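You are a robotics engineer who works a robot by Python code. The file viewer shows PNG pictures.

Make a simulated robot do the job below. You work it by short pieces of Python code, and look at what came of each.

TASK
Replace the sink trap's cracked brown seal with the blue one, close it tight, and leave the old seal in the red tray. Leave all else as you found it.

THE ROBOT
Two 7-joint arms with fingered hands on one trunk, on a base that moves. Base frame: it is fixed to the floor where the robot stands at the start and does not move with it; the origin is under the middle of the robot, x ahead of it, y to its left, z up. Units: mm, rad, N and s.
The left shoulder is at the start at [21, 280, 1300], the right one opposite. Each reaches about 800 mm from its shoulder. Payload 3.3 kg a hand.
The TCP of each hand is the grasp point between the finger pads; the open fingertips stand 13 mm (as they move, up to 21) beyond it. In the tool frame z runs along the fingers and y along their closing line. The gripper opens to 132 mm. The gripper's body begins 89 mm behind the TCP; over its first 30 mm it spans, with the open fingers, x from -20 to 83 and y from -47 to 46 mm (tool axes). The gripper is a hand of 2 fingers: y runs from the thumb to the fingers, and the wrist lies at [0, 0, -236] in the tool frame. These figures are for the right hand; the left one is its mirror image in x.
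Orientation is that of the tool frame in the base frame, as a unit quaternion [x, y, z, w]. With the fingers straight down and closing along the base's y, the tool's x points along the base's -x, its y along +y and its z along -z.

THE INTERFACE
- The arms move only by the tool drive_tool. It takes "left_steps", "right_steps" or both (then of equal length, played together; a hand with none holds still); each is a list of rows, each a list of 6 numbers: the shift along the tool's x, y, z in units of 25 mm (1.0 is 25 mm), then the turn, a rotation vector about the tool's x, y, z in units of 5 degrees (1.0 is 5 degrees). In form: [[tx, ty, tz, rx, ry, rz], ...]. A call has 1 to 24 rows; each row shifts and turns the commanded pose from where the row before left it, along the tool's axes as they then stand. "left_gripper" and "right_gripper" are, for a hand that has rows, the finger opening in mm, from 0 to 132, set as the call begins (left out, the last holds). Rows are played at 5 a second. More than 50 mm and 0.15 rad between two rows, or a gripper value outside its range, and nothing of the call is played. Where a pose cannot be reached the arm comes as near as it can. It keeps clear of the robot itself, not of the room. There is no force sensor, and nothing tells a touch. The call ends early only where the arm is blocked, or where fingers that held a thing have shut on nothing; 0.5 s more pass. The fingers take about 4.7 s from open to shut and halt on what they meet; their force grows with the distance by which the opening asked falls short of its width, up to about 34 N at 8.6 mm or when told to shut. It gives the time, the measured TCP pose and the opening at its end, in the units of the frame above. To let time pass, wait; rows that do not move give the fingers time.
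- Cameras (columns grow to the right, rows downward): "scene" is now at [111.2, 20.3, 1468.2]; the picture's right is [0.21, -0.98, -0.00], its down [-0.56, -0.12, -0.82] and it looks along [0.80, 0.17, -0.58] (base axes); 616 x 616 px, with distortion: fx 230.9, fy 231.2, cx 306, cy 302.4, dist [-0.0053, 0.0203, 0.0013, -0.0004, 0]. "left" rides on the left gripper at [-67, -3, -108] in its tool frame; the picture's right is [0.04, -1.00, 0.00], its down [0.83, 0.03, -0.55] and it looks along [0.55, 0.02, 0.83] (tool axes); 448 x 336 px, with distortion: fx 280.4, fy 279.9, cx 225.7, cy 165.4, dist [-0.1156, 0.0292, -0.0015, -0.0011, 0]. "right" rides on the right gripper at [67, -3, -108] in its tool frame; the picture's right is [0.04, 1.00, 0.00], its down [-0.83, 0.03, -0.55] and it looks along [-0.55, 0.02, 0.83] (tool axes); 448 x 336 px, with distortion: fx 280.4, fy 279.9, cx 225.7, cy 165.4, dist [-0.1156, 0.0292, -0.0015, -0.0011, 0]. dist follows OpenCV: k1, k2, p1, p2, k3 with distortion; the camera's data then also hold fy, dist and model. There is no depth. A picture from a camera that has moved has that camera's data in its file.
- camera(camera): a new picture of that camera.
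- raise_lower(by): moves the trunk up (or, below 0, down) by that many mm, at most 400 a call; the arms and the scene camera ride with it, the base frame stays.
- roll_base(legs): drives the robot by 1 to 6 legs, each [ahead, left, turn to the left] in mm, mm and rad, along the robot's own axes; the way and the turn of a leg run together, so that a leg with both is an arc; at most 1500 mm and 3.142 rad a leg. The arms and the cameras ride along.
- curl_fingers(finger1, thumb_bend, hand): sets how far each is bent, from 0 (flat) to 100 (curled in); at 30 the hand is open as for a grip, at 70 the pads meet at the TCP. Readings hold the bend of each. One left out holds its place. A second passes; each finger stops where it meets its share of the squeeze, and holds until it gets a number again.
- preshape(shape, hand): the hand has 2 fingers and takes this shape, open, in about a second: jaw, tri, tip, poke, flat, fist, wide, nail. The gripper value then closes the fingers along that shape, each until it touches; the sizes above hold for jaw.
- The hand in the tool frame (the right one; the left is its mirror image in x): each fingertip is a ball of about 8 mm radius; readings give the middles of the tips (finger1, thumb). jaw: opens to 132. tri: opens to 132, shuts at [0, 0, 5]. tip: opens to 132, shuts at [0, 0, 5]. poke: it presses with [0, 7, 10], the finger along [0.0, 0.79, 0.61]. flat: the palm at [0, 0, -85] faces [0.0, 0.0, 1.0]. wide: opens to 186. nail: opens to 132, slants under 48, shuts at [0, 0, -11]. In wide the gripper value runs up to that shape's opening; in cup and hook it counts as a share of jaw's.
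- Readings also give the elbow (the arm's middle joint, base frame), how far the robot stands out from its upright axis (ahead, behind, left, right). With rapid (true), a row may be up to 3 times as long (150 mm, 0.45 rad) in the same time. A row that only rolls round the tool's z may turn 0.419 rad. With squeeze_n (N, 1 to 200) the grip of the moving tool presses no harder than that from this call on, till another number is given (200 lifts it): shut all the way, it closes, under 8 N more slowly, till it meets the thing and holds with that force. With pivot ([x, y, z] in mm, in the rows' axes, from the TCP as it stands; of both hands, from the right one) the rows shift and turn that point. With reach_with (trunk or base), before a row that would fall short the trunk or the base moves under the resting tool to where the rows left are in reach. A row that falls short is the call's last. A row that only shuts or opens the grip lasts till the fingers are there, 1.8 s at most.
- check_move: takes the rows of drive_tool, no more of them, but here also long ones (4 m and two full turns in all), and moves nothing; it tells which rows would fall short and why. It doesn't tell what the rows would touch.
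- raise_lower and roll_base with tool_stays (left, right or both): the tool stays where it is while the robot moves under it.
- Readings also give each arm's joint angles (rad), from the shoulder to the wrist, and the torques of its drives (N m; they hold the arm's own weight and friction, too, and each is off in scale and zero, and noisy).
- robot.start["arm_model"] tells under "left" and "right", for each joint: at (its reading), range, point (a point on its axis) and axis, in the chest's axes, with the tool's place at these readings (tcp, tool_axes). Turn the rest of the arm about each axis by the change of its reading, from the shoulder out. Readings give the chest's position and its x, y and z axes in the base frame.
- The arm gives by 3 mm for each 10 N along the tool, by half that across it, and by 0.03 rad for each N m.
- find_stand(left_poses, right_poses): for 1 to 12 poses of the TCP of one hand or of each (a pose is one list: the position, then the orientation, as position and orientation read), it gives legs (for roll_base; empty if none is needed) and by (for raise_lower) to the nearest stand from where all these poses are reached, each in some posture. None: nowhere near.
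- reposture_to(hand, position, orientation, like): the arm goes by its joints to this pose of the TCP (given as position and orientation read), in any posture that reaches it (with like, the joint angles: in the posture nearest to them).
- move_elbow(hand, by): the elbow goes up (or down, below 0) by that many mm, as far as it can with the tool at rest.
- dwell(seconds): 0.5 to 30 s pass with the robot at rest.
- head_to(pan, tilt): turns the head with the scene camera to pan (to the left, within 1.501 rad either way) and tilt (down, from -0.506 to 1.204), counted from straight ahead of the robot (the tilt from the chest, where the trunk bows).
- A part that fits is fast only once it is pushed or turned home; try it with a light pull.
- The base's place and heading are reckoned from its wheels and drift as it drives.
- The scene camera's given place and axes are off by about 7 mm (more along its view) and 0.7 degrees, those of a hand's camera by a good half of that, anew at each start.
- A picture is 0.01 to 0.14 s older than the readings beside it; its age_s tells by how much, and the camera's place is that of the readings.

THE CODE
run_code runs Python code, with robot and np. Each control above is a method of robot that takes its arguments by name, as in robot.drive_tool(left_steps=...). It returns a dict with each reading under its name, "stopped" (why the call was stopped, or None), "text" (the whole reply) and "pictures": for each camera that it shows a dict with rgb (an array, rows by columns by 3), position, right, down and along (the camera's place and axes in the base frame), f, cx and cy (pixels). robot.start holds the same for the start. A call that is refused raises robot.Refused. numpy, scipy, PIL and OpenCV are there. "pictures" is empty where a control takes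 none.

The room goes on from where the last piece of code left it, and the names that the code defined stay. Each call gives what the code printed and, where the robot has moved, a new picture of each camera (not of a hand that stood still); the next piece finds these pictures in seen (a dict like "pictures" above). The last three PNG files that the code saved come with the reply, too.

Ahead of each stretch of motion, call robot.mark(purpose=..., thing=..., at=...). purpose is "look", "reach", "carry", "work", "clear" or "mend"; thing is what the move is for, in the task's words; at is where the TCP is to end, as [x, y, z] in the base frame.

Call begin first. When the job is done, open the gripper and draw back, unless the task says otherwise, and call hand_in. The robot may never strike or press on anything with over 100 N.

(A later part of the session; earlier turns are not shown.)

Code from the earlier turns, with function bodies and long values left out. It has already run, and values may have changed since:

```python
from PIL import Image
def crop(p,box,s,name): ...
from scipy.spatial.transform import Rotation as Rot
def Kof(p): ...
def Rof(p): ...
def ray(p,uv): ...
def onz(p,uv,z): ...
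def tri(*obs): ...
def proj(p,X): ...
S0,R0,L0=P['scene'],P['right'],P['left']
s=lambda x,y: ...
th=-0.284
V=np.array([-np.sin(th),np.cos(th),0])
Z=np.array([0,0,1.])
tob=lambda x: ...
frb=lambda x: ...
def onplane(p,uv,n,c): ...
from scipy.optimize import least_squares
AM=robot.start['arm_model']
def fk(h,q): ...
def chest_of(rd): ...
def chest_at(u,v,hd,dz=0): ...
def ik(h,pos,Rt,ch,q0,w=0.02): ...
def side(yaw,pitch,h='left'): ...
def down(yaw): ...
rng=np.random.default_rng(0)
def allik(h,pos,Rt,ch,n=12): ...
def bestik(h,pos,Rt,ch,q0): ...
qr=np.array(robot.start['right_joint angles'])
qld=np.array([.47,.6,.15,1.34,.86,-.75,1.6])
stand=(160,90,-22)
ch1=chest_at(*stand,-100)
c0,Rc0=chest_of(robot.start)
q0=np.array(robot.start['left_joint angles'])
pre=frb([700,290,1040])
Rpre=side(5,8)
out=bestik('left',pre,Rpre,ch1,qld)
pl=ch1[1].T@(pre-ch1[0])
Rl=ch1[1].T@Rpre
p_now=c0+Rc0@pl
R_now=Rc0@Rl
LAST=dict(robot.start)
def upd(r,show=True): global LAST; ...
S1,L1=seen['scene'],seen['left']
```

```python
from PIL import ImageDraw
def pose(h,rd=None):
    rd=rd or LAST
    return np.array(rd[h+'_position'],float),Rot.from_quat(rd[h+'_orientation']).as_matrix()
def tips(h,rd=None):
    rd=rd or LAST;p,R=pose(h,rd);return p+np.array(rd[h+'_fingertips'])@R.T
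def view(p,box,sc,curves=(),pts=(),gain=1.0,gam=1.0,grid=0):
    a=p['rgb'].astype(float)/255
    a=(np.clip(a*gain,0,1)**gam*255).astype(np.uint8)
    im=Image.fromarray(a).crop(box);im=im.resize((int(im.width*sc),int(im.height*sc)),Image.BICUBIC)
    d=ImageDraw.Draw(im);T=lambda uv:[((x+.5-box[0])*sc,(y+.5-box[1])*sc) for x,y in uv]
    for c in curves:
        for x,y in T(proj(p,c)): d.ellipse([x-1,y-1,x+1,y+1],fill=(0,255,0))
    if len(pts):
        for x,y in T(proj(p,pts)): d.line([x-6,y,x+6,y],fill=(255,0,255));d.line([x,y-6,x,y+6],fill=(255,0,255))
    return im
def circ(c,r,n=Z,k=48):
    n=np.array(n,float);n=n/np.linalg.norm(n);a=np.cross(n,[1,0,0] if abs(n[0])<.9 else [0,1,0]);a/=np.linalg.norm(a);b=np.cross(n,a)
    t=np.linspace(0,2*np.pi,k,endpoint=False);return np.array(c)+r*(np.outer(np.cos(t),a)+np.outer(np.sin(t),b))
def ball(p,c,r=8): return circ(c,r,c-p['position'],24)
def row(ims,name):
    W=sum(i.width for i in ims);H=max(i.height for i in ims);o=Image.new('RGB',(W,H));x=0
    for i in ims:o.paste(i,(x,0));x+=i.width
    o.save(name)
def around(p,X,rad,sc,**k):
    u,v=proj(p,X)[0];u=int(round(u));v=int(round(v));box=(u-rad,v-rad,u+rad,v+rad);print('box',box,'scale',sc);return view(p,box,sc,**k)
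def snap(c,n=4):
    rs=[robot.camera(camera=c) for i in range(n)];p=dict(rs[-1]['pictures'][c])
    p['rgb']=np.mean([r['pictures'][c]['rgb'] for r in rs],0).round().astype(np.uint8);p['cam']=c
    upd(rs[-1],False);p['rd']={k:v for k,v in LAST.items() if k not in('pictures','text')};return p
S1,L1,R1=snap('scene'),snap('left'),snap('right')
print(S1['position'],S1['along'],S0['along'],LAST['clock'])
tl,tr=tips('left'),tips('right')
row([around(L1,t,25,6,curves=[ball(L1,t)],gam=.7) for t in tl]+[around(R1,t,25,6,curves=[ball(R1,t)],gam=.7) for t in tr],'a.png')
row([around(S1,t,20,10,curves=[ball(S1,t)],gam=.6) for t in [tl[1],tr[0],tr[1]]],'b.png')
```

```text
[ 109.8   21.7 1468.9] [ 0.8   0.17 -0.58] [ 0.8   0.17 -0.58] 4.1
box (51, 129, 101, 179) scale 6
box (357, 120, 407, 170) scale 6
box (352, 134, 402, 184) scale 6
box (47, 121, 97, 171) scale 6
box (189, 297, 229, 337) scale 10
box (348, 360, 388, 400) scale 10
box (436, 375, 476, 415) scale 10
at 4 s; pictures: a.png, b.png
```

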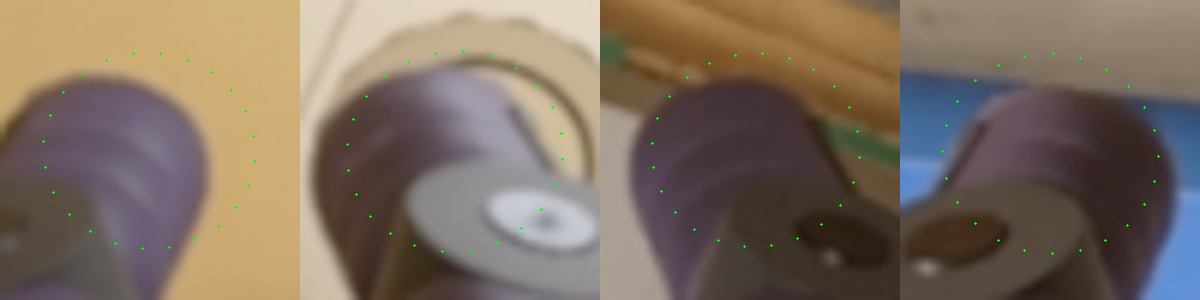

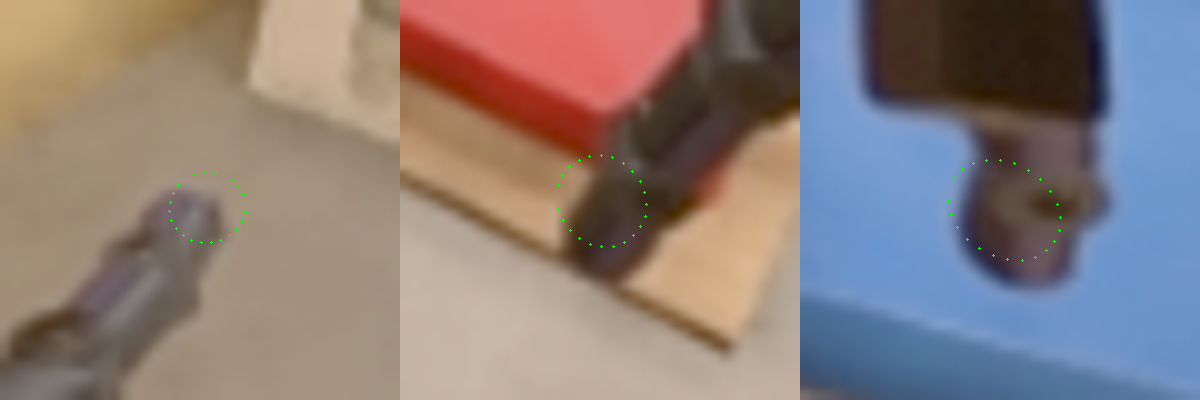

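```python
p,R=pose('left')
robot.mark(purpose='reach',thing='sink trap',at=(p-120*Z).tolist())
r=upd(robot.raise_lower(by=-120))
S2,L2,R2=snap('scene'),snap('left'),snap('right')
print(LAST['chest position'],LAST['chest axes'],S2['position'])
view(S2,(190,190,410,400),5).save('a.png')
view(R2,(150,170,400,336),5).save('b.png')
```

```text
t 6.1 stopped: None
left bench [ 301.31  491.31 1020.2 ] z [ 0.72  0.68 -0.14] y [-0.69  0.73  0.  ] w 131.8 q [ 1.62  1.04 -2.11  2.52 -0.38 -1.98 -2.34] tau [13.05, -1.1, 3.04, 1.34, 0.24, -0.84, 0.03] elb [  39.   553.4 1168.9]
right bench [407.31   5.03 991.8 ] z [-0. -0. -1.] y [-0.28  0.96 -0.  ] w 132.2 q [ 2.05  0.14 -1.75  1.56 -1.46  0.44  1.4 ] tau [14.74, -0.69, 3.24, -3.08, -0.22, 0.2, -0.3] elb [ 363.58 -199.21 1301.5 ]
[9.7, 2.7, 1179.9] [[0.9994, 0.0001, -0.0333], [-0.0001, 1.0, -0.0013], [0.0333, 0.0013, 0.9994]] [ 116.6   21.4 1347.4]
at 6 s; pictures: scene, right, left, a.png, b.png
```

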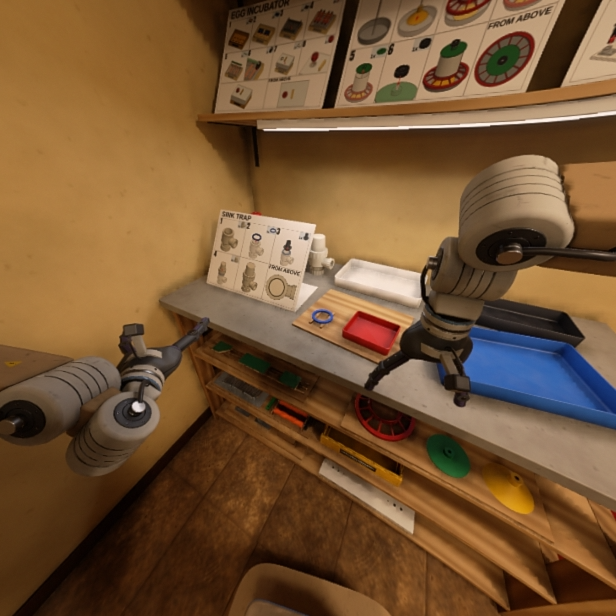

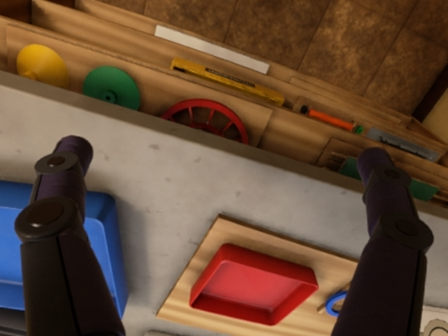

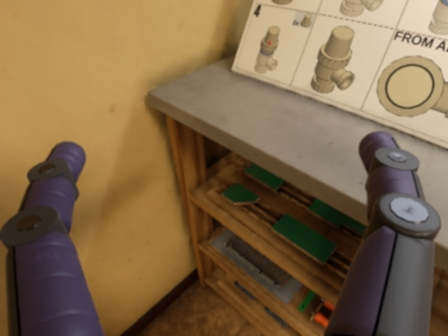

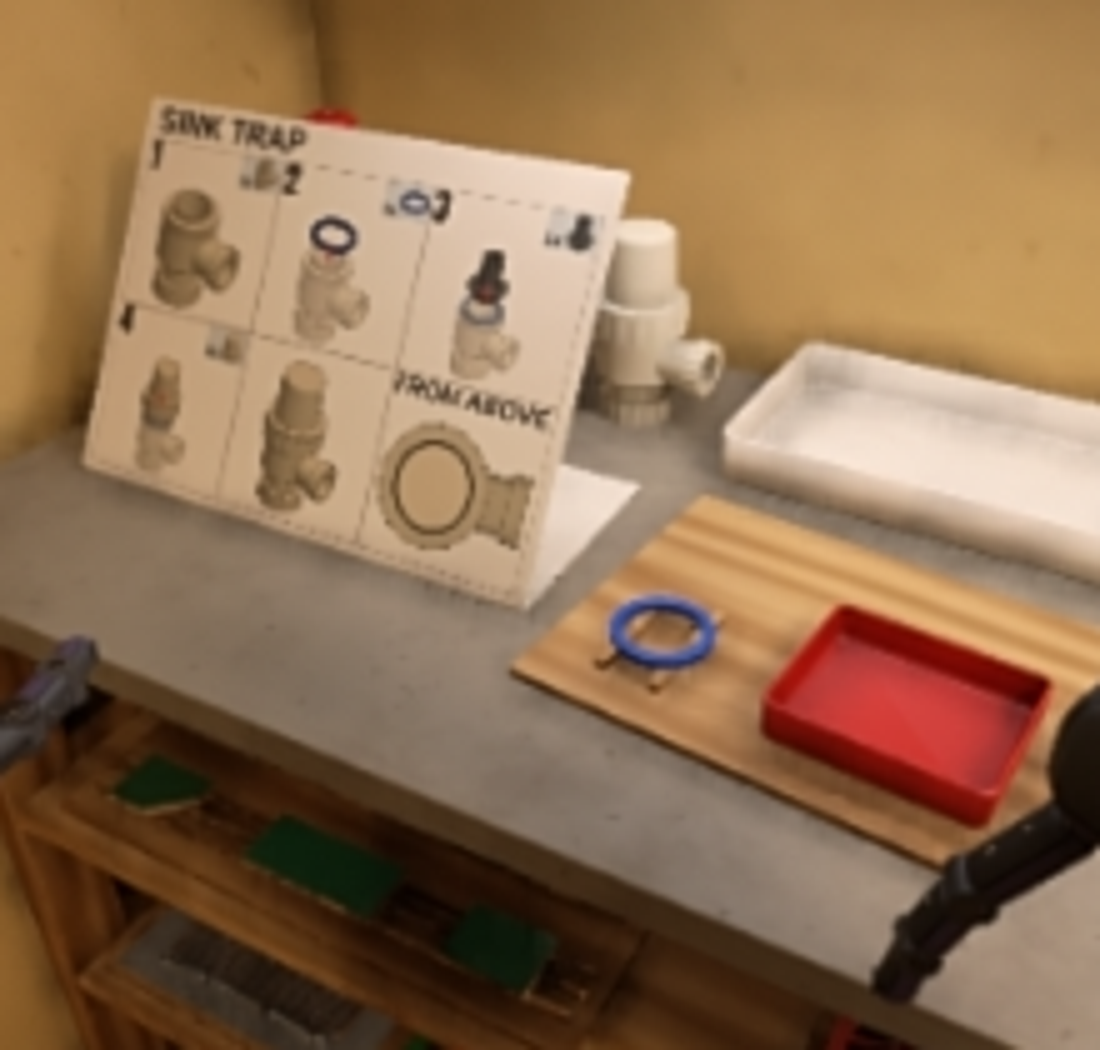

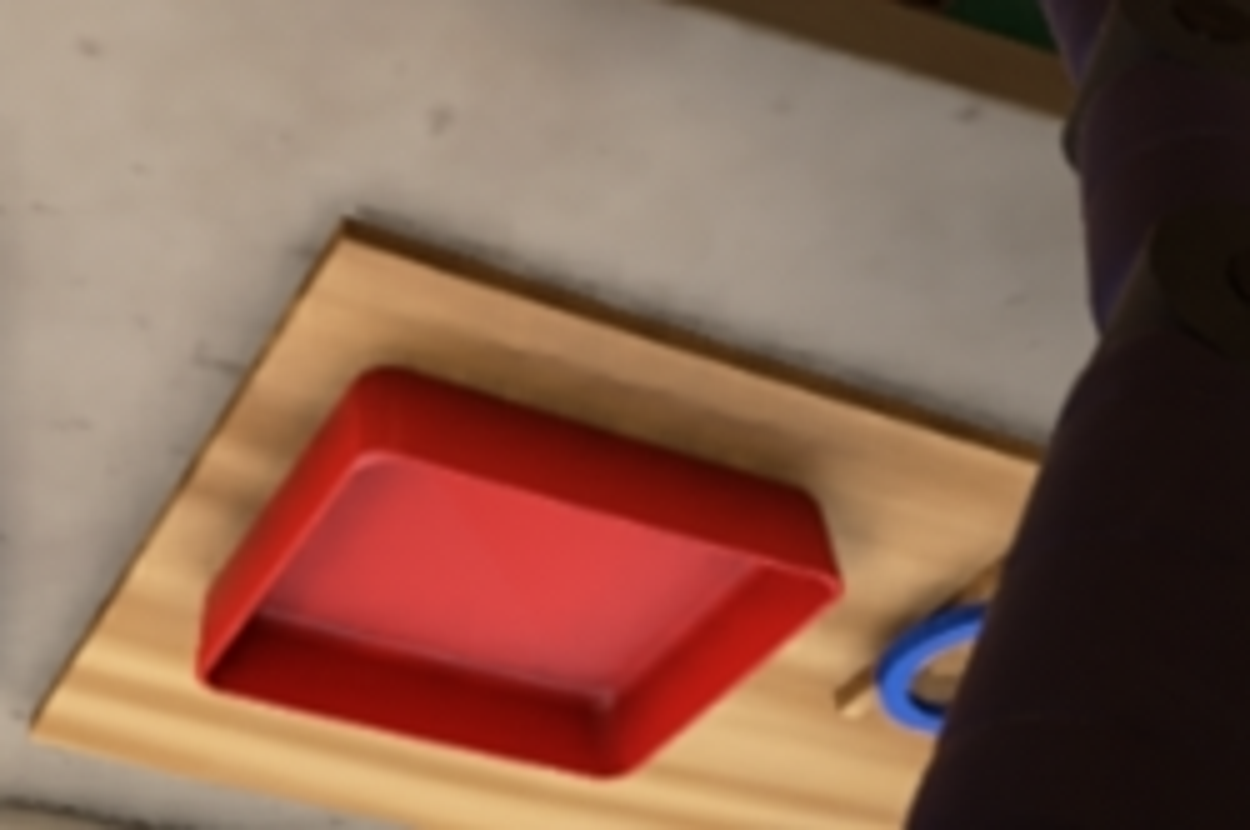

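```python
from scipy.sparse import lil_matrix
IM=dict(S1=S1,L1=L1,R1=R1,S2=S2,L2=L2,R2=R2)
for p in IM.values(): p['st']=0
def zz(x0,y0,sc): return lambda x,y:(x0+x/sc-.5,y0+y/sc-.5)
s1=zz(190,210,5);s1b=zz(205,230,8);r1=zz(224,140,4);r1b=zz(120,236,5);l1=zz(228,0,5);s2=zz(190,190,5);r2=zz(150,170,5)
OBS=[('ring','S1',s1(655,656)),('ring','R1',r1(413,414)),('ring','S2',s2(663,630)),
('board_fl','S1',s1(516,692)),('board_fl','S2',s2(510,668)),
('board_bl','S1',s1(696,510)),('board_bl','R1',r1b(906,304)),('board_bl','S2',s2(703,494)),
('board_fr','S1',s1(958,919)),('board_fr','R1',(221,161)),('board_fr','R2',r2(344,236)),
('board_br','R1',r1b(239,123)),('board_br','R2',r2(30,737)),
('foot','S1',s1(636,498)),('foot','R1',r1b(1007,304)),('foot','S2',s2(641,486)),
('sign_fr','S1',s1(528,630)),('sign_fr','S2',s2(526,609)),
('sign_fl','S1',s1b(72,604)),('sign_fl','S2',s2(82,466)),('sign_fl','L1',l1(26,590)),('sign_fl','L2',(231.5,69.5)),
('sign_tr','S1',s1b(880,222)),('sign_tr','S2',s2(630,172)),
('sign_tl','S1',s1b(180,69)),('sign_tl','S2',s2(154,97)),
('p2ring','S1',s1b(446,287)),('p2ring','S2',s2(333,235)),('p2ring','L1',l1(626,202)),
('p1hole','S1',s1b(238,239)),('p1hole','S2',s2(192,208)),('p1hole','L1',l1(305,134)),
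('pabove','S1',s1b(595,665)),('pabove','S2',s2(434,485)),('pabove','L2',(409.5,87)),
('bench_fl','S1',(171,323)),('bench_fl','L1',(158,141)),('bench_fl','S2',(159,300)),('bench_fl','L2',(146,92)),
('tray_bl','S1',s1(820,636)),('tray_bl','R1',r1b(724,127)),('tray_bl','S2',s2(842,606)),('tray_bl','R2',r2(620,777)),
('tray_fl','S1',s1(748,733)),('tray_fl','R1',r1(301,323)),('tray_fl','S2',s2(766,701)),('tray_fl','R2',r2(840,581)),
('tray_fr','S2',s2(995,795)),('tray_fr','R2',r2(366,456)),
('tray_br','S2',s2(1051,682)),('tray_br','R2',r2(200,680)),('tray_br','R1',r1b(391,27)),
('trap_top','S1',s1b(909,256)),('trap_top','S2',s2(642,233)),
('trap_base','S1',s1b(889,500)),('trap_base','S2',s2(634,408)),('trap_base','R1',r1b(990,437)),
('outlet','S1',s1b(1002,459)),('outlet','S2',s2(711,368)),
('shelf','S1',(206,159)),('shelf','S2',(197,119)),
]
TIP=[('L1','left',0,(67.7,157.8)),('L1','left',1,(376,148.2)),('R1','right',0,(373.7,163.2)),('R1','right',1,(74.5,151.3)),
('S1','left',1,(206.7,318.9)),('S1','right',0,(368,383.3)),('S1','right',1,(457.3,398.5))]
SAMEZ=[(['foot','sign_fr','sign_fl','bench_fl','trap_base','board_fl','board_bl','board_fr','board_br'],[2,1,1,0,0,5,5,5,5]),(['tray_bl','tray_fl','tray_fr','tray_br'],[0]*4)]
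CAL={c:np.zeros(6) for c in('scene','left','right')};STD={0:np.zeros(3)};LM={}
def fix(p,cal=None,st=None):
    e=(cal or CAL)[p['cam']];R=Rof(p);u_,_,v_=np.linalg.svd(R);R=u_@v_;o=p['position']+R@e[:3];R=R@Rot.from_rotvec(e[3:]/1000).as_matrix()
    if st is not None:
        Rz=Rot.from_rotvec([0,0,st[2]/1000]).as_matrix();o=Rz@o+[st[0],st[1],0];R=Rz@R
    return {**p,'position':o,'right':R[:,0],'down':R[:,1],'along':R[:,2]}
def ba(ref=0,verbose=True):
    global CAL,STD,LM
    names=sorted({o[0] for o in OBS});sts=sorted({p['st'] for p in IM.values()}-{ref});cams=list(CAL)
    X0=[LM[n] if n in LM else tri(*[(fix(IM[i]),uv) for m,i,uv in OBS if m==n])[0] for n in names]
    x0=np.r_[np.concatenate([CAL[c] for c in cams]),np.zeros(3*len(sts)),np.ravel(X0)]
    def un(x):
        return {c:x[6*i:6*i+6] for i,c in enumerate(cams)},{ref:np.zeros(3),**{s_:x[18+3*i:21+3*i] for i,s_ in enumerate(sts)}},dict(zip(names,x[18+3*len(sts):].reshape(-1,3)))
    def f(x,lab=False):
        cal,st,X=un(x);res=[];L=[]
        for k,p in IM.items():
            o=[a for a in OBS if a[1]==k]
            if o:
                e=proj(fix(p,cal,st[p['st']]),[X[a[0]] for a in o])-np.array([a[2] for a in o]);res.append(e.ravel()/0.6);L+=[(a[0],k,b) for a,b in zip(o,e)]
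        for k,h,i,uv in TIP:
            p=IM[k];e=proj(fix(p,cal),tips(h,p['rd'])[i])[0]-uv;res.append(e/(2. if p['cam']==h else .8));L.append((h+str(i),k,e))
        for g,dz in SAMEZ:
            z=np.array([X[n][2] for n in g])-dz;res.append((z-z.mean())/1.5)
        for c in cams: res.append(cal[c]/(np.array([5,5,7,8,8,8.]) if c=='scene' else np.array([2.5,2.5,3.5,4.5,4.5,4.5])))
        for s_ in sts: res.append(st[s_]/[20,20,30])
        return L if lab else np.concatenate(res)
    r=least_squares(f,x0,loss='soft_l1',f_scale=2.)
    CAL,STD,LM=un(r.x)
    if verbose:
        print(CAL,STD)
        for n in names:print(n,tob(LM[n]))
        print([(a,b,c) for a,b,c in f(r.x,True) if np.linalg.norm(c)>1.3])
ba()
```

```text
{'scene': array([-2.7 , -3.9 ,  6.08,  0.75,  8.88,  0.78]), 'left': array([ 3.12, -2.09,  1.6 , -3.57,  1.5 , -3.34]), 'right': array([-0.2 , -1.98, -2.95,  2.07,  2.52, -1.18])} {0: array([0., 0., 0.])}
bench_fl [481.89 870.07 861.29]
board_bl [848.97 337.08 866.32]
board_br [815.39  19.9  865.73]
board_fl [592.64 363.77 866.15]
board_fr [558.3   47.52 866.12]
foot [841.81 388.58 862.95]
outlet [951.71 378.21 921.91]
p1hole [ 757.18  740.12 1056.75]
p2ring [ 758.2   604.72 1057.87]
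pabove [683.78 478.05 919.64]
ring [658.59 286.9  878.68]
shelf [ 878.34  914.38 1402.68]
sign_fl [652.54 806.47 863.5 ]
sign_fr [655.46 389.34 862.16]
sign_tl [ 806.96  811.14 1120.21]
sign_tr [ 808.36  390.99 1120.47]
trap_base [964.38 453.   860.73]
trap_top [ 995.59  464.14 1010.23]
tray_bl [718.79 186.29 896.3 ]
tray_br [705.75  54.4  895.68]
tray_fl [607.46 197.76 896.11]
tray_fr [594.84  64.98 896.46]
[('left0', 'L1', array([-0.28, -1.38])), ('left1', 'L1', array([1.28, 0.3 ]))]
at 6 s; pictures: none, as the robot has not moved
```

```python
F2=fix(S2)
line=lambda a,b,n=40:np.linspace(frb(a),frb(b),n)
view(F2,(150,330,616,616),2.6,curves=[line([500,-500,0],[500,880,0]),line([482,-400,861],[482,880,861]),np.linspace([280,-260,100],[280,260,100],15)],gam=.7).save('a.png')
view(fix(L1),(0,0,448,336),2.5,curves=[line([500,300,0],[500,880,0],20),line([482,500,861],[482,880,861],20),line([300,900,0],[600,900,0],20)],gam=.7).save('b.png')
def chest_rel(u,v,hd):
    c,Rc=chest_of(LAST);x,y,h=LAST['robot x, y, heading'];R0_=Rot.from_euler('z',h).as_matrix();R=Rot.from_euler('z',th+np.radians(hd)).as_matrix()
    return frb([u,v,0])+R@R0_.T@(c-[x,y,0]),R@R0_.T@Rc
for st in [(150,10,-28),(150,20,-25)]:
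  for pt,a in (([965,453,990],45),([830,300,1020],40)):
    print(st,*bestik('left',frb(pt),side(a,8),chest_rel(*st),LAST['left_joint angles']))
```

```text
(150, 10, -28) [ 1.49  0.92 -1.94  0.9  -0.53 -1.12 -2.2 ] 0.0 0.0 [ 576.45  349.33 1148.27] [ 799.5   287.57 1022.95]
(150, 10, -28) [ 0.87  0.98 -0.89  1.82 -0.67 -1.97 -2.52] 0.0 0.0 [ 540.3   382.87 1072.21] [ 650.71  149.62 1052.94]
(150, 20, -25) [ 1.48  0.78 -1.94  0.76 -0.53 -1.08 -2.2 ] 0.0 0.0 [ 571.22  340.61 1142.38] [ 799.49  287.57 1022.95]
(150, 20, -25) [ 0.98  0.87 -1.    1.73 -0.7  -1.96 -2.49] 0.0 0.0 [ 538.27  380.85 1073.73] [ 650.71  149.62 1052.94]
at 6 s; pictures: a.png, b.png
```

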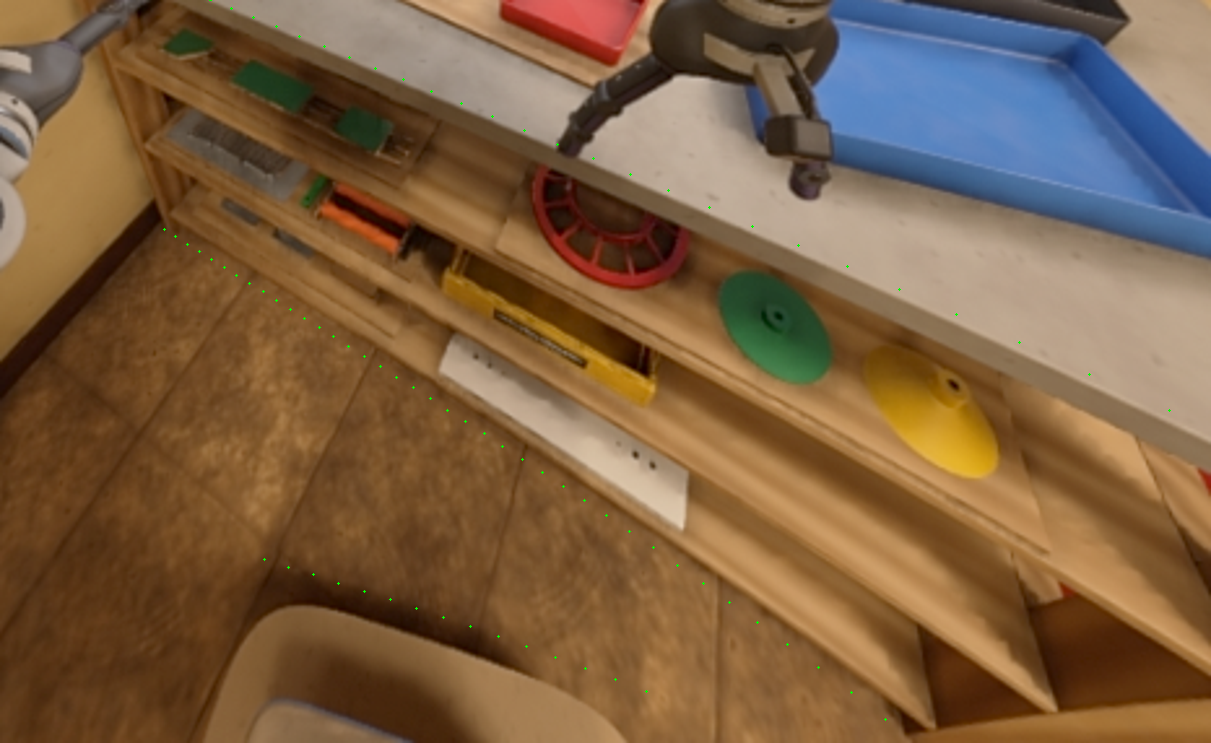

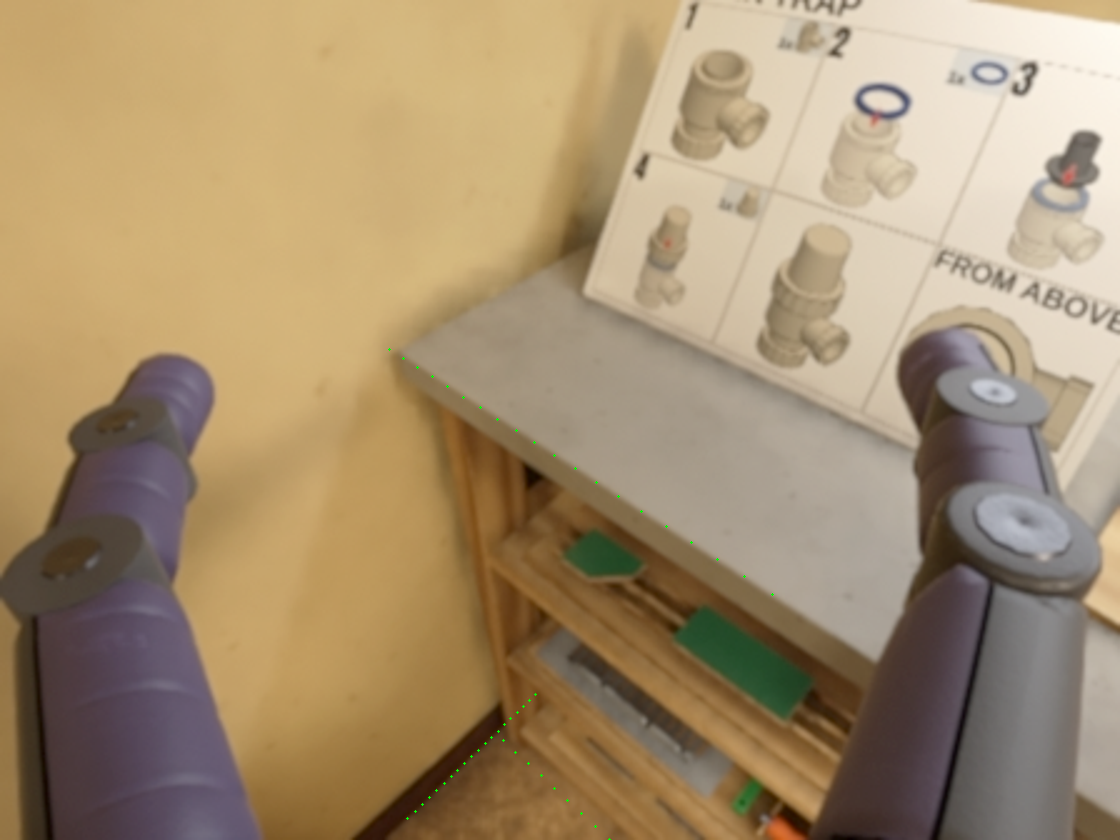

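```python
def leg_to(u,v,hd):
    x,y,h=LAST['robot x, y, heading'];d=frb([u,v,0])[:2]-[x,y];t=th+np.radians(hd)-h
    a=-h-t/2;w=np.array([[np.cos(a),-np.sin(a)],[np.sin(a),np.cos(a)]])@d/np.sinc(t/2/np.pi)
    return [float(w[0]),float(w[1]),float(t)]
def ride(h,u,v,hd):
    c,Rc=chest_of(LAST);c2,R2_=chest_rel(u,v,hd);p,R=pose(h);return c2+R2_@Rc.T@(p-c),R2_@Rc.T@R
ST1=(150,15,-26)
print(leg_to(*ST1),tob(ride('left',*ST1)[0]))
robot.mark(purpose='reach',thing='sink trap',at=ride('left',*ST1)[0].tolist())
r=upd(robot.roll_base(legs=[leg_to(*ST1)]))
x,y,h=LAST['robot x, y, heading'];print(tob([x,y,0]),np.degrees(h-th))
```

```text
[149.7896026025692, 28.725363319716976, -0.7387856055185257] [ 702.72  176.99 1020.21]
t 8.5 stopped: None
left bench [ 703.49  165.55 1020.  ] z [ 0.99  0.   -0.14] y [-0.  1.  0.] w 131.8 q [ 1.61  1.04 -2.11  2.52 -0.38 -1.98 -2.35] tau [12.88, -1.43, 3.26, 0.87, 0.33, -0.75, 0.0] elb [ 556.81  390.77 1169.5 ]
right bench [ 448.99 -261.26  992.3 ] z [-0.  0. -1.] y [ 0.45  0.89 -0.  ] w 132.2 q [ 2.05  0.14 -1.75  1.56 -1.46  0.44  1.4 ] tau [13.58, -0.24, 3.2, -2.97, 0.09, 0.27, -0.26] elb [ 275.15 -379.82 1299.2 ]
[150.24  13.12   0.  ] -26.986312150661774
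at 9 s; pictures: scene, right, left
```

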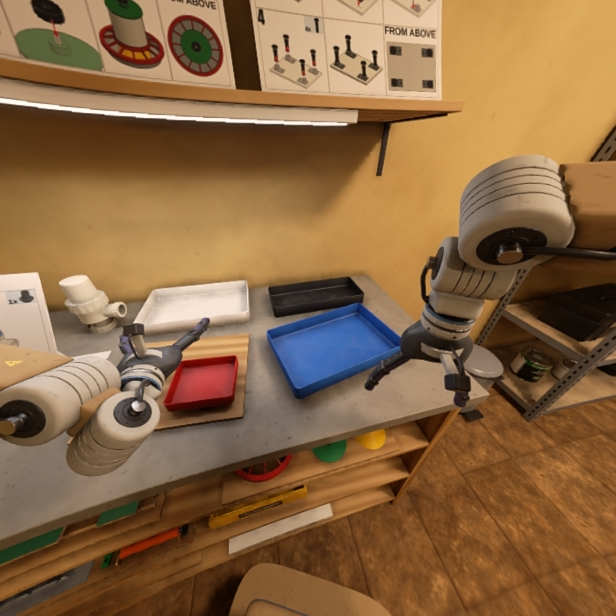

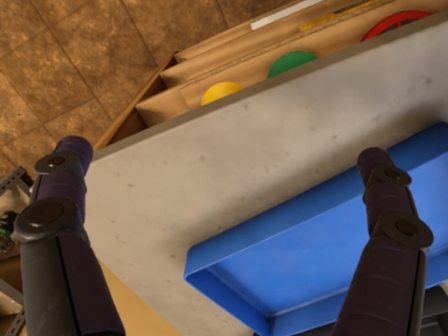

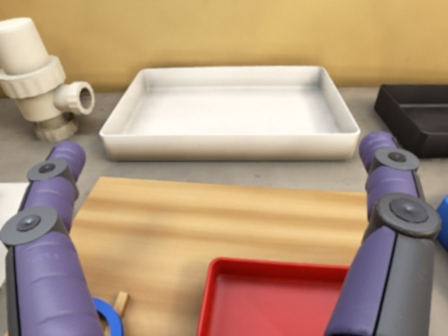

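```python
S3,L3=snap('scene'),snap('left');S3['st']=L3['st']=1;IM.update(S3=S3,L3=L3)
view(L3,(0,0,150,200),6).save('a.png')
view(S3,(20,260,270,435),5).save('b.png')
view(L3,(70,160,380,336),4).save('c.png')
```

```text
at 9 s; pictures: a.png, b.png, c.png
```

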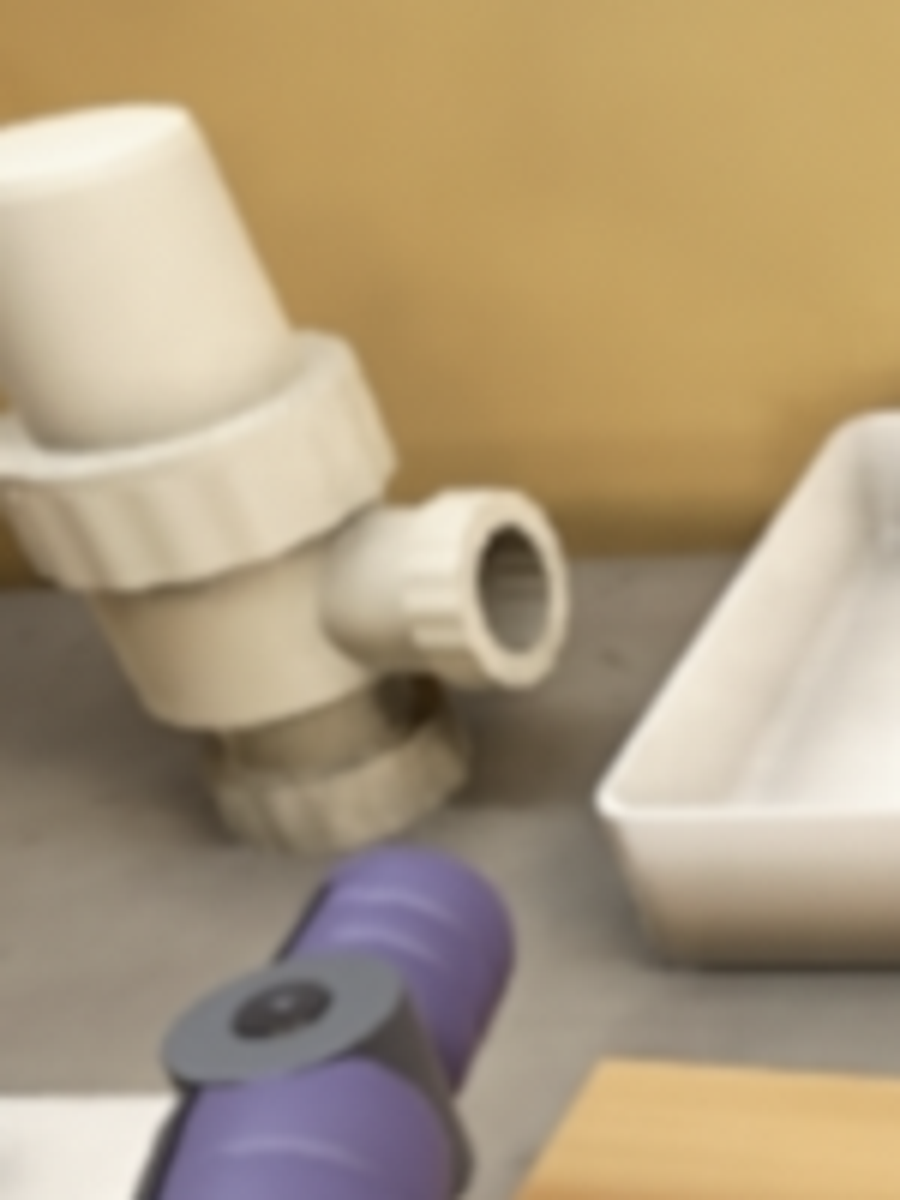

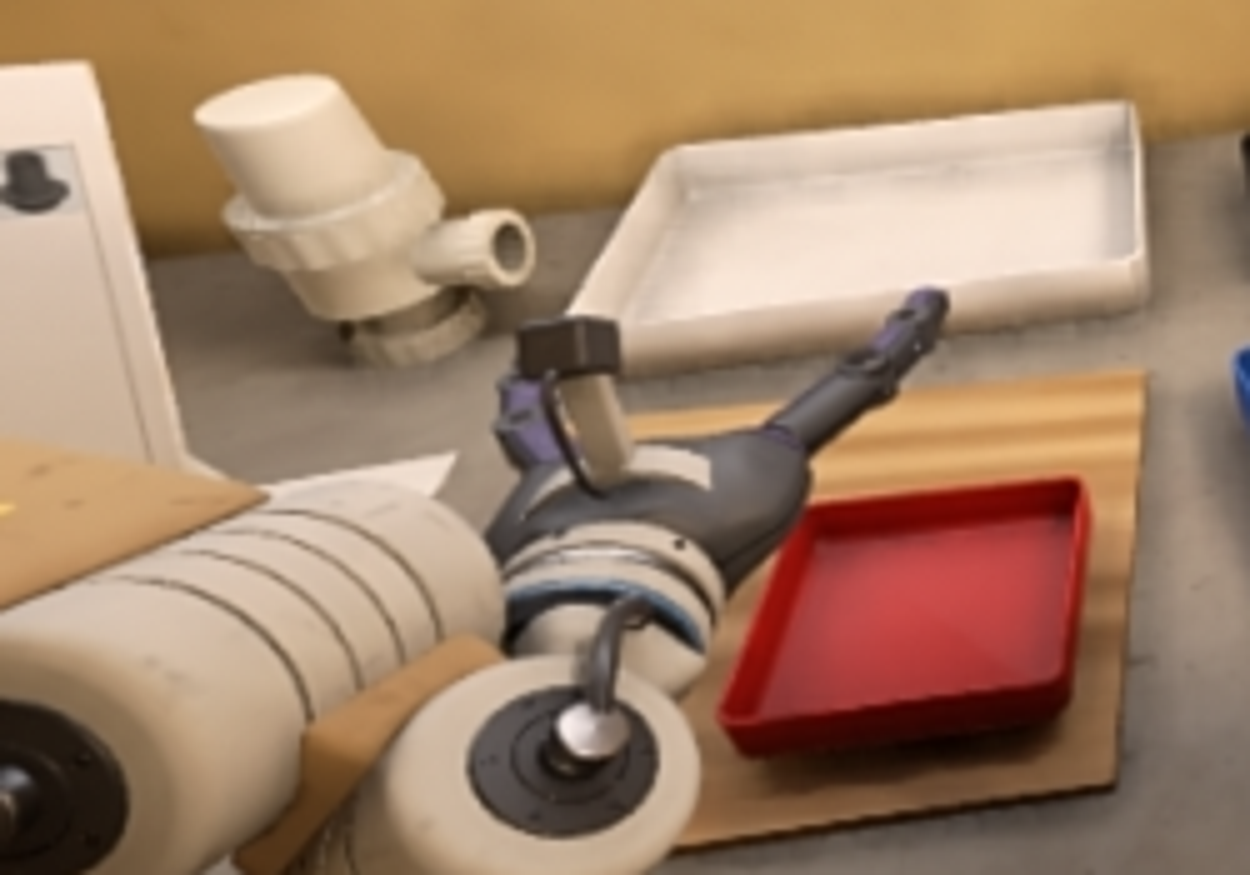

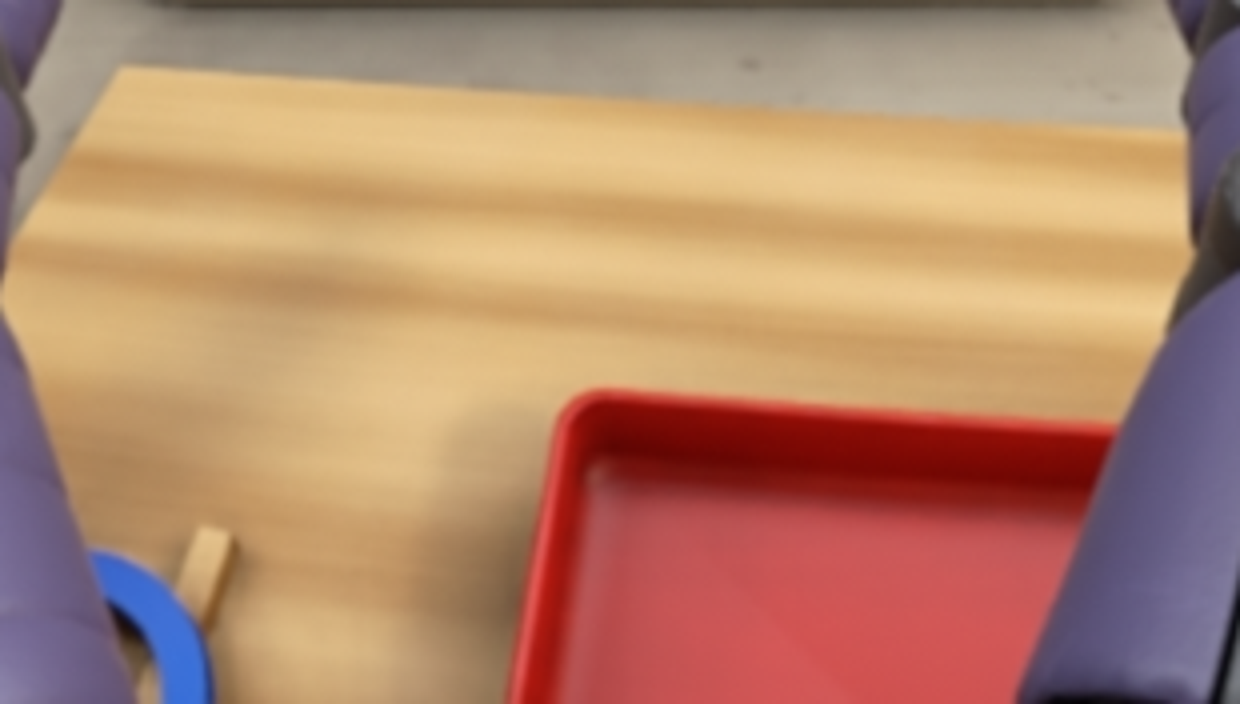

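```python
l3=zz(0,0,6);s3=zz(20,260,5);l3c=zz(70,160,4)
OBS+=[('outlet','L3',l3(514,588)),('outlet','S3',s3(511,248)),('trap_top','S3',s3(265,101)),('sign_tr','S3',s3(90,60)),('foot','S3',s3(459,452)),
('board_br','S3',s3(1147,371)),('board_fr','S3',s3(1114,784)),('board_bl','L3',l3c(121,66)),('tray_bl','L3',l3c(575,400)),('tray_br','S3',s3(1083,482)),('tray_fr','S3',s3(1066,683)),('tray_fl','S3',s3(722,720))]
ba()
def circ_res(p,uvs,c,r):
    pp=proj(p,circ(c,r,k=360));out=[]
    for uv in uvs:
        d=pp-np.array(uv);i=np.argmin((d**2).sum(1));t=pp[(i+1)%360]-pp[i-1];t/=np.linalg.norm(t);out.append(t[0]*d[i,1]-t[1]*d[i,0])
    return np.array(out)
FL3,FS3=fix(L3,st=STD[1]),fix(S3,st=STD[1])
rings={'foot0':[(FL3,[l3(*a) for a in [(222,826),(260,847),(310,853),(400,832),(445,802),(467,770)]]),(FS3,[s3(*a) for a in [(358,358),(400,368),(450,353),(484,325)]])],
'foot1':[(FL3,[l3(*a) for a in [(215,765),(270,793),(330,786),(400,757),(445,715)]])],
'body0':[(FL3,[l3(*a) for a in [(158,718),(210,731),(270,722),(330,701),(370,680)]]),(FS3,[s3(*a) for a in [(315,315),(350,322),(400,310),(440,288)]])],
'col0':[(FL3,[l3(*a) for a in [(50,577),(110,591),(190,581),(280,553),(350,515),(392,470)]]),(FS3,[s3(*a) for a in [(255,263),(300,271),(360,261),(410,241),(443,210)]])],
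'col1':[(FL3,[l3(*a) for a in [(10,478),(70,479),(150,465),(230,437),(300,395),(340,355)]]),(FS3,[s3(*a) for a in [(226,222),(270,234),(330,225),(380,202),(414,168)]])],
'top':[(FL3,[l3(*a) for a in [(3,127),(70,109),(140,102),(184,112),(130,158),(30,188)]]),(FS3,[s3(*a) for a in [(194,116),(240,84),(300,73),(335,84),(290,120),(230,133)]])]}
def f(x):
    res=[]
    for i,(k,v) in enumerate(rings.items()):
        for p,uvs in v: res.append(circ_res(p,uvs,[x[0],x[1],x[2+2*i]],x[3+2*i]))
    res.append([(x[2]-LM['bench_fl'][2])*2,(x[3]-x[5])*2,(x[9]-x[11])*2]);return np.concatenate(res)
x0=np.r_[frb([965,453,0])[:2],861,32,878,32,898,36,945,45,970,45,1025,30]
r=least_squares(f,x0,diff_step=1e-4);print(tob([*r.x[:2],0]),dict(zip(rings,r.x[2:].reshape(-1,2))),np.abs(r.fun).max())
```

```text
{'scene': array([-5.43, -1.58,  5.68,  6.07, 13.04, -1.9 ]), 'left': array([ 2.82, -1.63,  1.17, -1.81,  3.73, -6.43]), 'right': array([-0.21, -2.31, -2.94, -1.77,  1.53,  2.  ])} {0: array([0., 0., 0.]), 1: array([ 2.59,  0.06, 12.87])}
bench_fl [482.99 869.97 861.14]
board_bl [855.03 338.53 866.24]
board_br [818.12  19.09 865.9 ]
board_fl [595.29 364.4  866.09]
board_fr [560.02  47.51 865.96]
foot [847.47 390.47 862.97]
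outlet [958.23 379.25 923.24]
p1hole [ 759.32  741.29 1057.63]
p2ring [ 759.18  604.87 1059.35]
pabove [685.44 477.98 920.69]
ring [661.22 287.27 879.28]
shelf [ 876.43  913.8  1404.98]
sign_fl [655.06 807.74 863.28]
sign_fr [658.72 390.13 862.1 ]
sign_tl [ 807.86  811.4  1122.05]
sign_tr [ 809.79  391.62 1123.13]
trap_base [971.75 455.14 860.77]
trap_top [ 955.42  446.16 1033.  ]
tray_bl [722.52 186.68 896.49]
tray_br [707.17  53.82 896.43]
tray_fl [609.88 198.29 896.47]
tray_fr [593.77  63.88 898.07]
[('tray_fr', 'S3', array([-0.98, -0.89])), ('left0', 'L1', array([ 0.06, -2.31]))]
[968.96 453.97   0.  ] {'foot0': array([861.26,  31.25]), 'foot1': array([879.  ,  30.97]), 'body0': array([903.05,  35.28]), 'col0': array([943.62,  41.19]), 'col1': array([971.2 ,  41.09]), 'top': array([1027.61,   31.28])} 1.8862889989291642
at 9 s; pictures: none, as the robot has not moved
```

```python
def selfmotion(h,pos,Rt,ch,n=30):
    lo,hi=np.array(AM[h]['range']).T;out=[]
    for i in range(n):
        q,e,er,pts=ik(h,pos,Rt,ch,rng.uniform(lo,hi),0.004)
        if e<1 and er<.01: out.append((np.min(np.minimum(q-lo,hi-q)),q,tob(pts[3])))
    return out
for st,pt in [((165,290,8),[545,390,923])]:
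  ch=chest_rel(*st)
  for a in (20,0,-20,-40,-60,-80):
    o=selfmotion('left',frb(pt),side(a,6),ch)
    for fam in (-1,1):
        oo=[k for k in o if np.sign(k[1][6])==fam]
        if oo: b=max(oo,key=lambda k:k[0]);print(st,a,fam,'%.2f'%b[0],b[1],b[2])
  for p in ([545,390,960],[545,390,1120],[661,287,880],[660,130,885],[530,250,930],[530,150,1000]):
        print(' R',p,*bestik('right',frb(p),down(0),ch,qr))
```

```text
(165, 290, 8) 20 1 0.07 [-0.04 -0.33 -1.19  1.66  1.4   0.01  1.18] [155.98 452.18 911.68]
(165, 290, 8) 0 1 0.39 [-0.06  0.01 -1.16  2.02  1.08 -0.25  1.18] [136.11 546.4  887.56]
(165, 290, 8) -20 -1 0.05 [ 1.52 -0.01 -2.4   2.16 -0.96 -1.96 -1.49] [ 434.65  588.35 1134.6 ]
(165, 290, 8) -20 1 0.35 [ 0.3   0.47 -1.42  2.16  0.94 -0.47  1.64] [207.75 687.33 917.81]
(165, 290, 8) -40 1 0.40 [ 0.95  0.75 -1.99  2.12  0.79 -0.33  2.29] [ 297.21  772.21 1030.14]
(165, 290, 8) -60 1 0.59 [ 0.35  0.69 -0.71  1.92 -0.46  0.12  2.27] [215.76 752.24 960.33]
(165, 290, 8) -80 1 0.68 [ 0.81  0.72 -1.12  1.58 -0.51  0.6   2.32] [ 294.98  765.2  1018.96]
 R [545, 390, 960] [ 2.06 -0.39 -2.01  1.06 -1.2   0.66  1.63] 8.1 0.028 [ 440.7   182.79 1285.01] [ 540.51  376.05 1195.9 ]
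 R [545, 390, 1120] [ 2.6  -0.39 -2.46  1.12 -0.24  1.3   2.24] 13.0 0.048 [ 365.84  164.97 1388.07] [ 540.58  366.56 1355.53]
 R [661, 287, 880] [ 1.82 -0.31 -2.45  0.73 -0.99  0.82  1.34] 0.0 0.0 [ 476.56  159.91 1217.78] [ 661.03  287.02 1116.32]
 R [660, 130, 885] [ 1.9   0.28 -2.17  1.3  -1.14  0.42  1.17] 0.0 0.0 [ 508.35   -1.03 1249.72] [ 660.06  130.03 1121.32]
 R [530, 250, 930] [ 2.09  0.07 -2.02  1.76 -1.08  0.41  1.82] 0.0 0.0 [ 484.98   58.45 1306.44] [ 530.02  250.01 1166.32]
 R [530, 150, 1000] [ 2.33  0.39 -2.06  2.   -1.13  0.54  1.71] 0.0 0.0 [ 451.1   -41.15 1356.06] [ 530.02  150.02 1236.32]
at 9 s; pictures: none, as the robot has not moved
```

```python
def w2s(X,k):
    st=STD[k];return Rot.from_rotvec([0,0,-st[2]/1000]).as_matrix()@(np.array(X)-[st[0],st[1],0])
TRAP0=frb([969,454,861.2]);T1=w2s(TRAP0,1);print('trap',tob(T1),'sign',tob(w2s(LM['sign_tr'],1)),tob(w2s(LM['sign_fr'],1)))
ch=chest_of(LAST);q0=np.array(LAST['left_joint angles'])
pre=frb([870,325,985]);Rpre=side(42,6)
for o in sorted(selfmotion('left',pre,Rpre,ch,40),key=lambda k:k[1][6]): print('%.2f'%o[0],o[1],o[2])
print('grasp')
for o in sorted(selfmotion('left',T1+96*Z,side(45,6),ch,30),key=lambda k:k[1][6]): print('%.2f'%o[0],o[1],o[2])
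# housing sizes
c,Rc=ch;p_,R_,pts=fk('left',q0);pts=pts@Rc.T+c
def axes(h,q):
    m=AM[h];R=np.eye(3);o=[]
    for i in range(7):
        a=np.array(m['axis'][i]);o.append(R@a);R=R@Rot.from_rotvec(a*(q[i]-m['at'][i])).as_matrix()
    return np.array(o)
ax=axes('left',q0)@Rc.T
view(fix(S3),(0,300,230,490),5,curves=[circ(pts[3]+s_*55*ax[3],48,ax[3]) for s_ in(-1,1)]+[circ(pts[5]+s_*40*ax[5],38,ax[5]) for s_ in(-1,1)],gam=1.5).save('a.png')
```

```text
trap [972.28 440.74 861.2 ] sign [ 812.28  380.41 1123.13] [661.21 380.87 862.1 ]
0.05 [ 1.32  0.95 -1.83  1.52  0.33 -1.76 -2.95] [ 557.77  369.35 1119.04]
0.25 [ 1.23  0.97 -1.59  1.53 -0.14 -1.76 -2.64] [ 553.66  373.93 1110.77]
0.25 [ 1.21  0.96 -1.52  1.53 -0.28 -1.76 -2.55] [ 553.16  373.12 1107.52]
0.24 [ 1.16  0.94 -1.4   1.5  -0.54 -1.77 -2.38] [ 553.18  369.12 1101.28]
0.19 [ 1.09  0.83 -1.13  1.36 -1.2  -1.82 -1.9 ] [ 558.22  342.65 1085.12]
0.01 [ 1.08  0.77 -1.05  1.27 -1.46 -1.86 -1.71] [ 561.08  326.85 1079.72]
0.01 [ 1.08  0.77 -1.05  1.27 -1.46 -1.86 -1.71] [ 561.08  326.85 1079.72]
0.01 [ 1.08  0.77 -1.05  1.27 -1.46 -1.86 -1.71] [ 561.08  326.85 1079.73]
0.08 [ 1.6  -0.32  2.39  1.48 -0.71  0.02 -0.07] [ 514.79   61.24 1159.1 ]
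0.02 [ 1.53 -0.39  2.21  1.5  -0.57  0.07  0.03] [ 502.01   50.02 1141.75]
0.01 [ 0.85 -0.39  0.94  1.51  0.47  0.1   0.72] [ 447.1    76.15 1002.83]
0.01 [ 0.85 -0.39  0.94  1.51  0.47  0.1   0.72] [ 447.1    76.15 1002.83]
0.08 [ 0.77 -0.32  0.75  1.49  0.63  0.05  0.83] [446.62  95.86 984.55]
0.09 [ 0.77 -0.31  0.74  1.49  0.64  0.05  0.83] [446.66  96.67 983.93]
0.19 [ 0.69 -0.21  0.52  1.46  0.82 -0.03  0.96] [449.66 123.54 967.16]
0.23 [ 0.67 -0.18  0.46  1.45  0.87 -0.05  0.99] [451.16 131.74 963.4 ]
0.22 [ 0.61  0.12 -0.02  1.35  1.24 -0.34  1.27] [472.73 201.28 952.09]
0.01 [ 0.64  0.32 -0.38  1.27  1.46 -0.6   1.44] [494.37 243.75 964.45]
0.01 [ 1.38  0.89 -2.05  1.46  0.83 -1.78  2.99] [ 564.67  353.44 1121.15]
0.01 [ 1.38  0.89 -2.05  1.46  0.83 -1.78  2.99] [ 564.67  353.44 1121.16]
0.01 [ 1.38  0.89 -2.05  1.46  0.83 -1.78  2.99] [ 564.67  353.44 1121.16]
0.01 [ 1.38  0.89 -2.05  1.46  0.83 -1.78  2.99] [ 564.67  353.44 1121.16]
0.01 [ 1.38  0.89 -2.05  1.46  0.83 -1.78  2.99] [ 564.67  353.44 1121.16]
0.01 [ 1.38  0.89 -2.05  1.46  0.83 -1.78  2.99] [ 564.67  353.44 1121.15]
grasp
0.01 [ 1.11  0.78 -1.45  0.65  0.23 -1.09 -2.99] [ 559.26  326.73 1074.9 ]
0.09 [ 1.14  0.79 -1.5   0.66  0.17 -1.1  -2.91] [ 560.65  328.21 1079.59]
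0.54 [ 1.29  0.77 -1.79  0.65 -0.22 -1.09 -2.46] [ 570.37  320.36 1103.25]
0.50 [ 1.38  0.68 -2.05  0.54 -0.51 -0.97 -2.09] [ 577.78  293.86 1112.5 ]
0.40 [ 1.39  0.62 -2.16  0.47 -0.6  -0.89 -1.95] [ 579.1   279.39 1111.03]
0.28 [ 1.38  0.56 -2.29  0.38 -0.67 -0.78 -1.82] [ 578.53  263.87 1104.92]
0.27 [ 1.38  0.56 -2.3   0.37 -0.67 -0.77 -1.81] [ 578.39  262.75 1104.26]
0.01 [ 1.26  0.43 -2.4   0.04 -0.67 -0.55 -1.79] [ 565.95  233.09 1068.94]
0.14 [ 1.26  0.31  2.42  0.34 -0.69  0.3  -0.51] [ 565.39  236.14 1067.05]
0.01 [ 1.14  0.4   2.33  0.04 -0.67  0.49 -0.51] [ 555.15  271.37 1044.93]
0.19 [ 1.27  0.29  2.38  0.38 -0.66  0.3  -0.46] [ 566.39  231.76 1070.29]
0.22 [ 1.27  0.28  2.34  0.42 -0.64  0.31 -0.42] [ 566.87  228.66 1072.19]
0.33 [ 1.28  0.25  2.23  0.49 -0.57  0.33 -0.31] [ 567.24  221.25 1075.2 ]
0.51 [ 1.27  0.21  2.06  0.57 -0.45  0.37 -0.12] [ 566.09  211.72 1075.63]
0.56 [ 1.26  0.19  1.99  0.6  -0.39  0.38 -0.05] [ 565.27  208.74 1074.78]
0.57 [1.09 0.19 1.11 0.61 0.36 0.38 0.86] [ 556.24  212.78 1052.49]
0.24 [1.12 0.33 0.6  0.28 0.71 0.31 1.41] [ 568.75  238.74 1075.09]
0.11 [ 1.06  0.46 -0.78  0.15  0.71 -0.58  2.57] [ 562.04  244.92 1058.3 ]
0.22 [ 1.02  0.51 -0.82  0.26  0.71 -0.65  2.57] [ 558.63  258.82 1050.8 ]
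0.25 [ 1.01  0.52 -0.84  0.28  0.71 -0.68  2.59] [ 557.82  262.74 1049.36]
0.08 [ 1.01  0.69 -1.18  0.53  0.51 -0.97  2.92] [ 554.7   307.25 1053.79]
0.04 [ 1.02  0.7  -1.21  0.55  0.49 -0.99  2.96] [ 554.96  310.29 1055.68]
at 9 s; pictures: a.png
```

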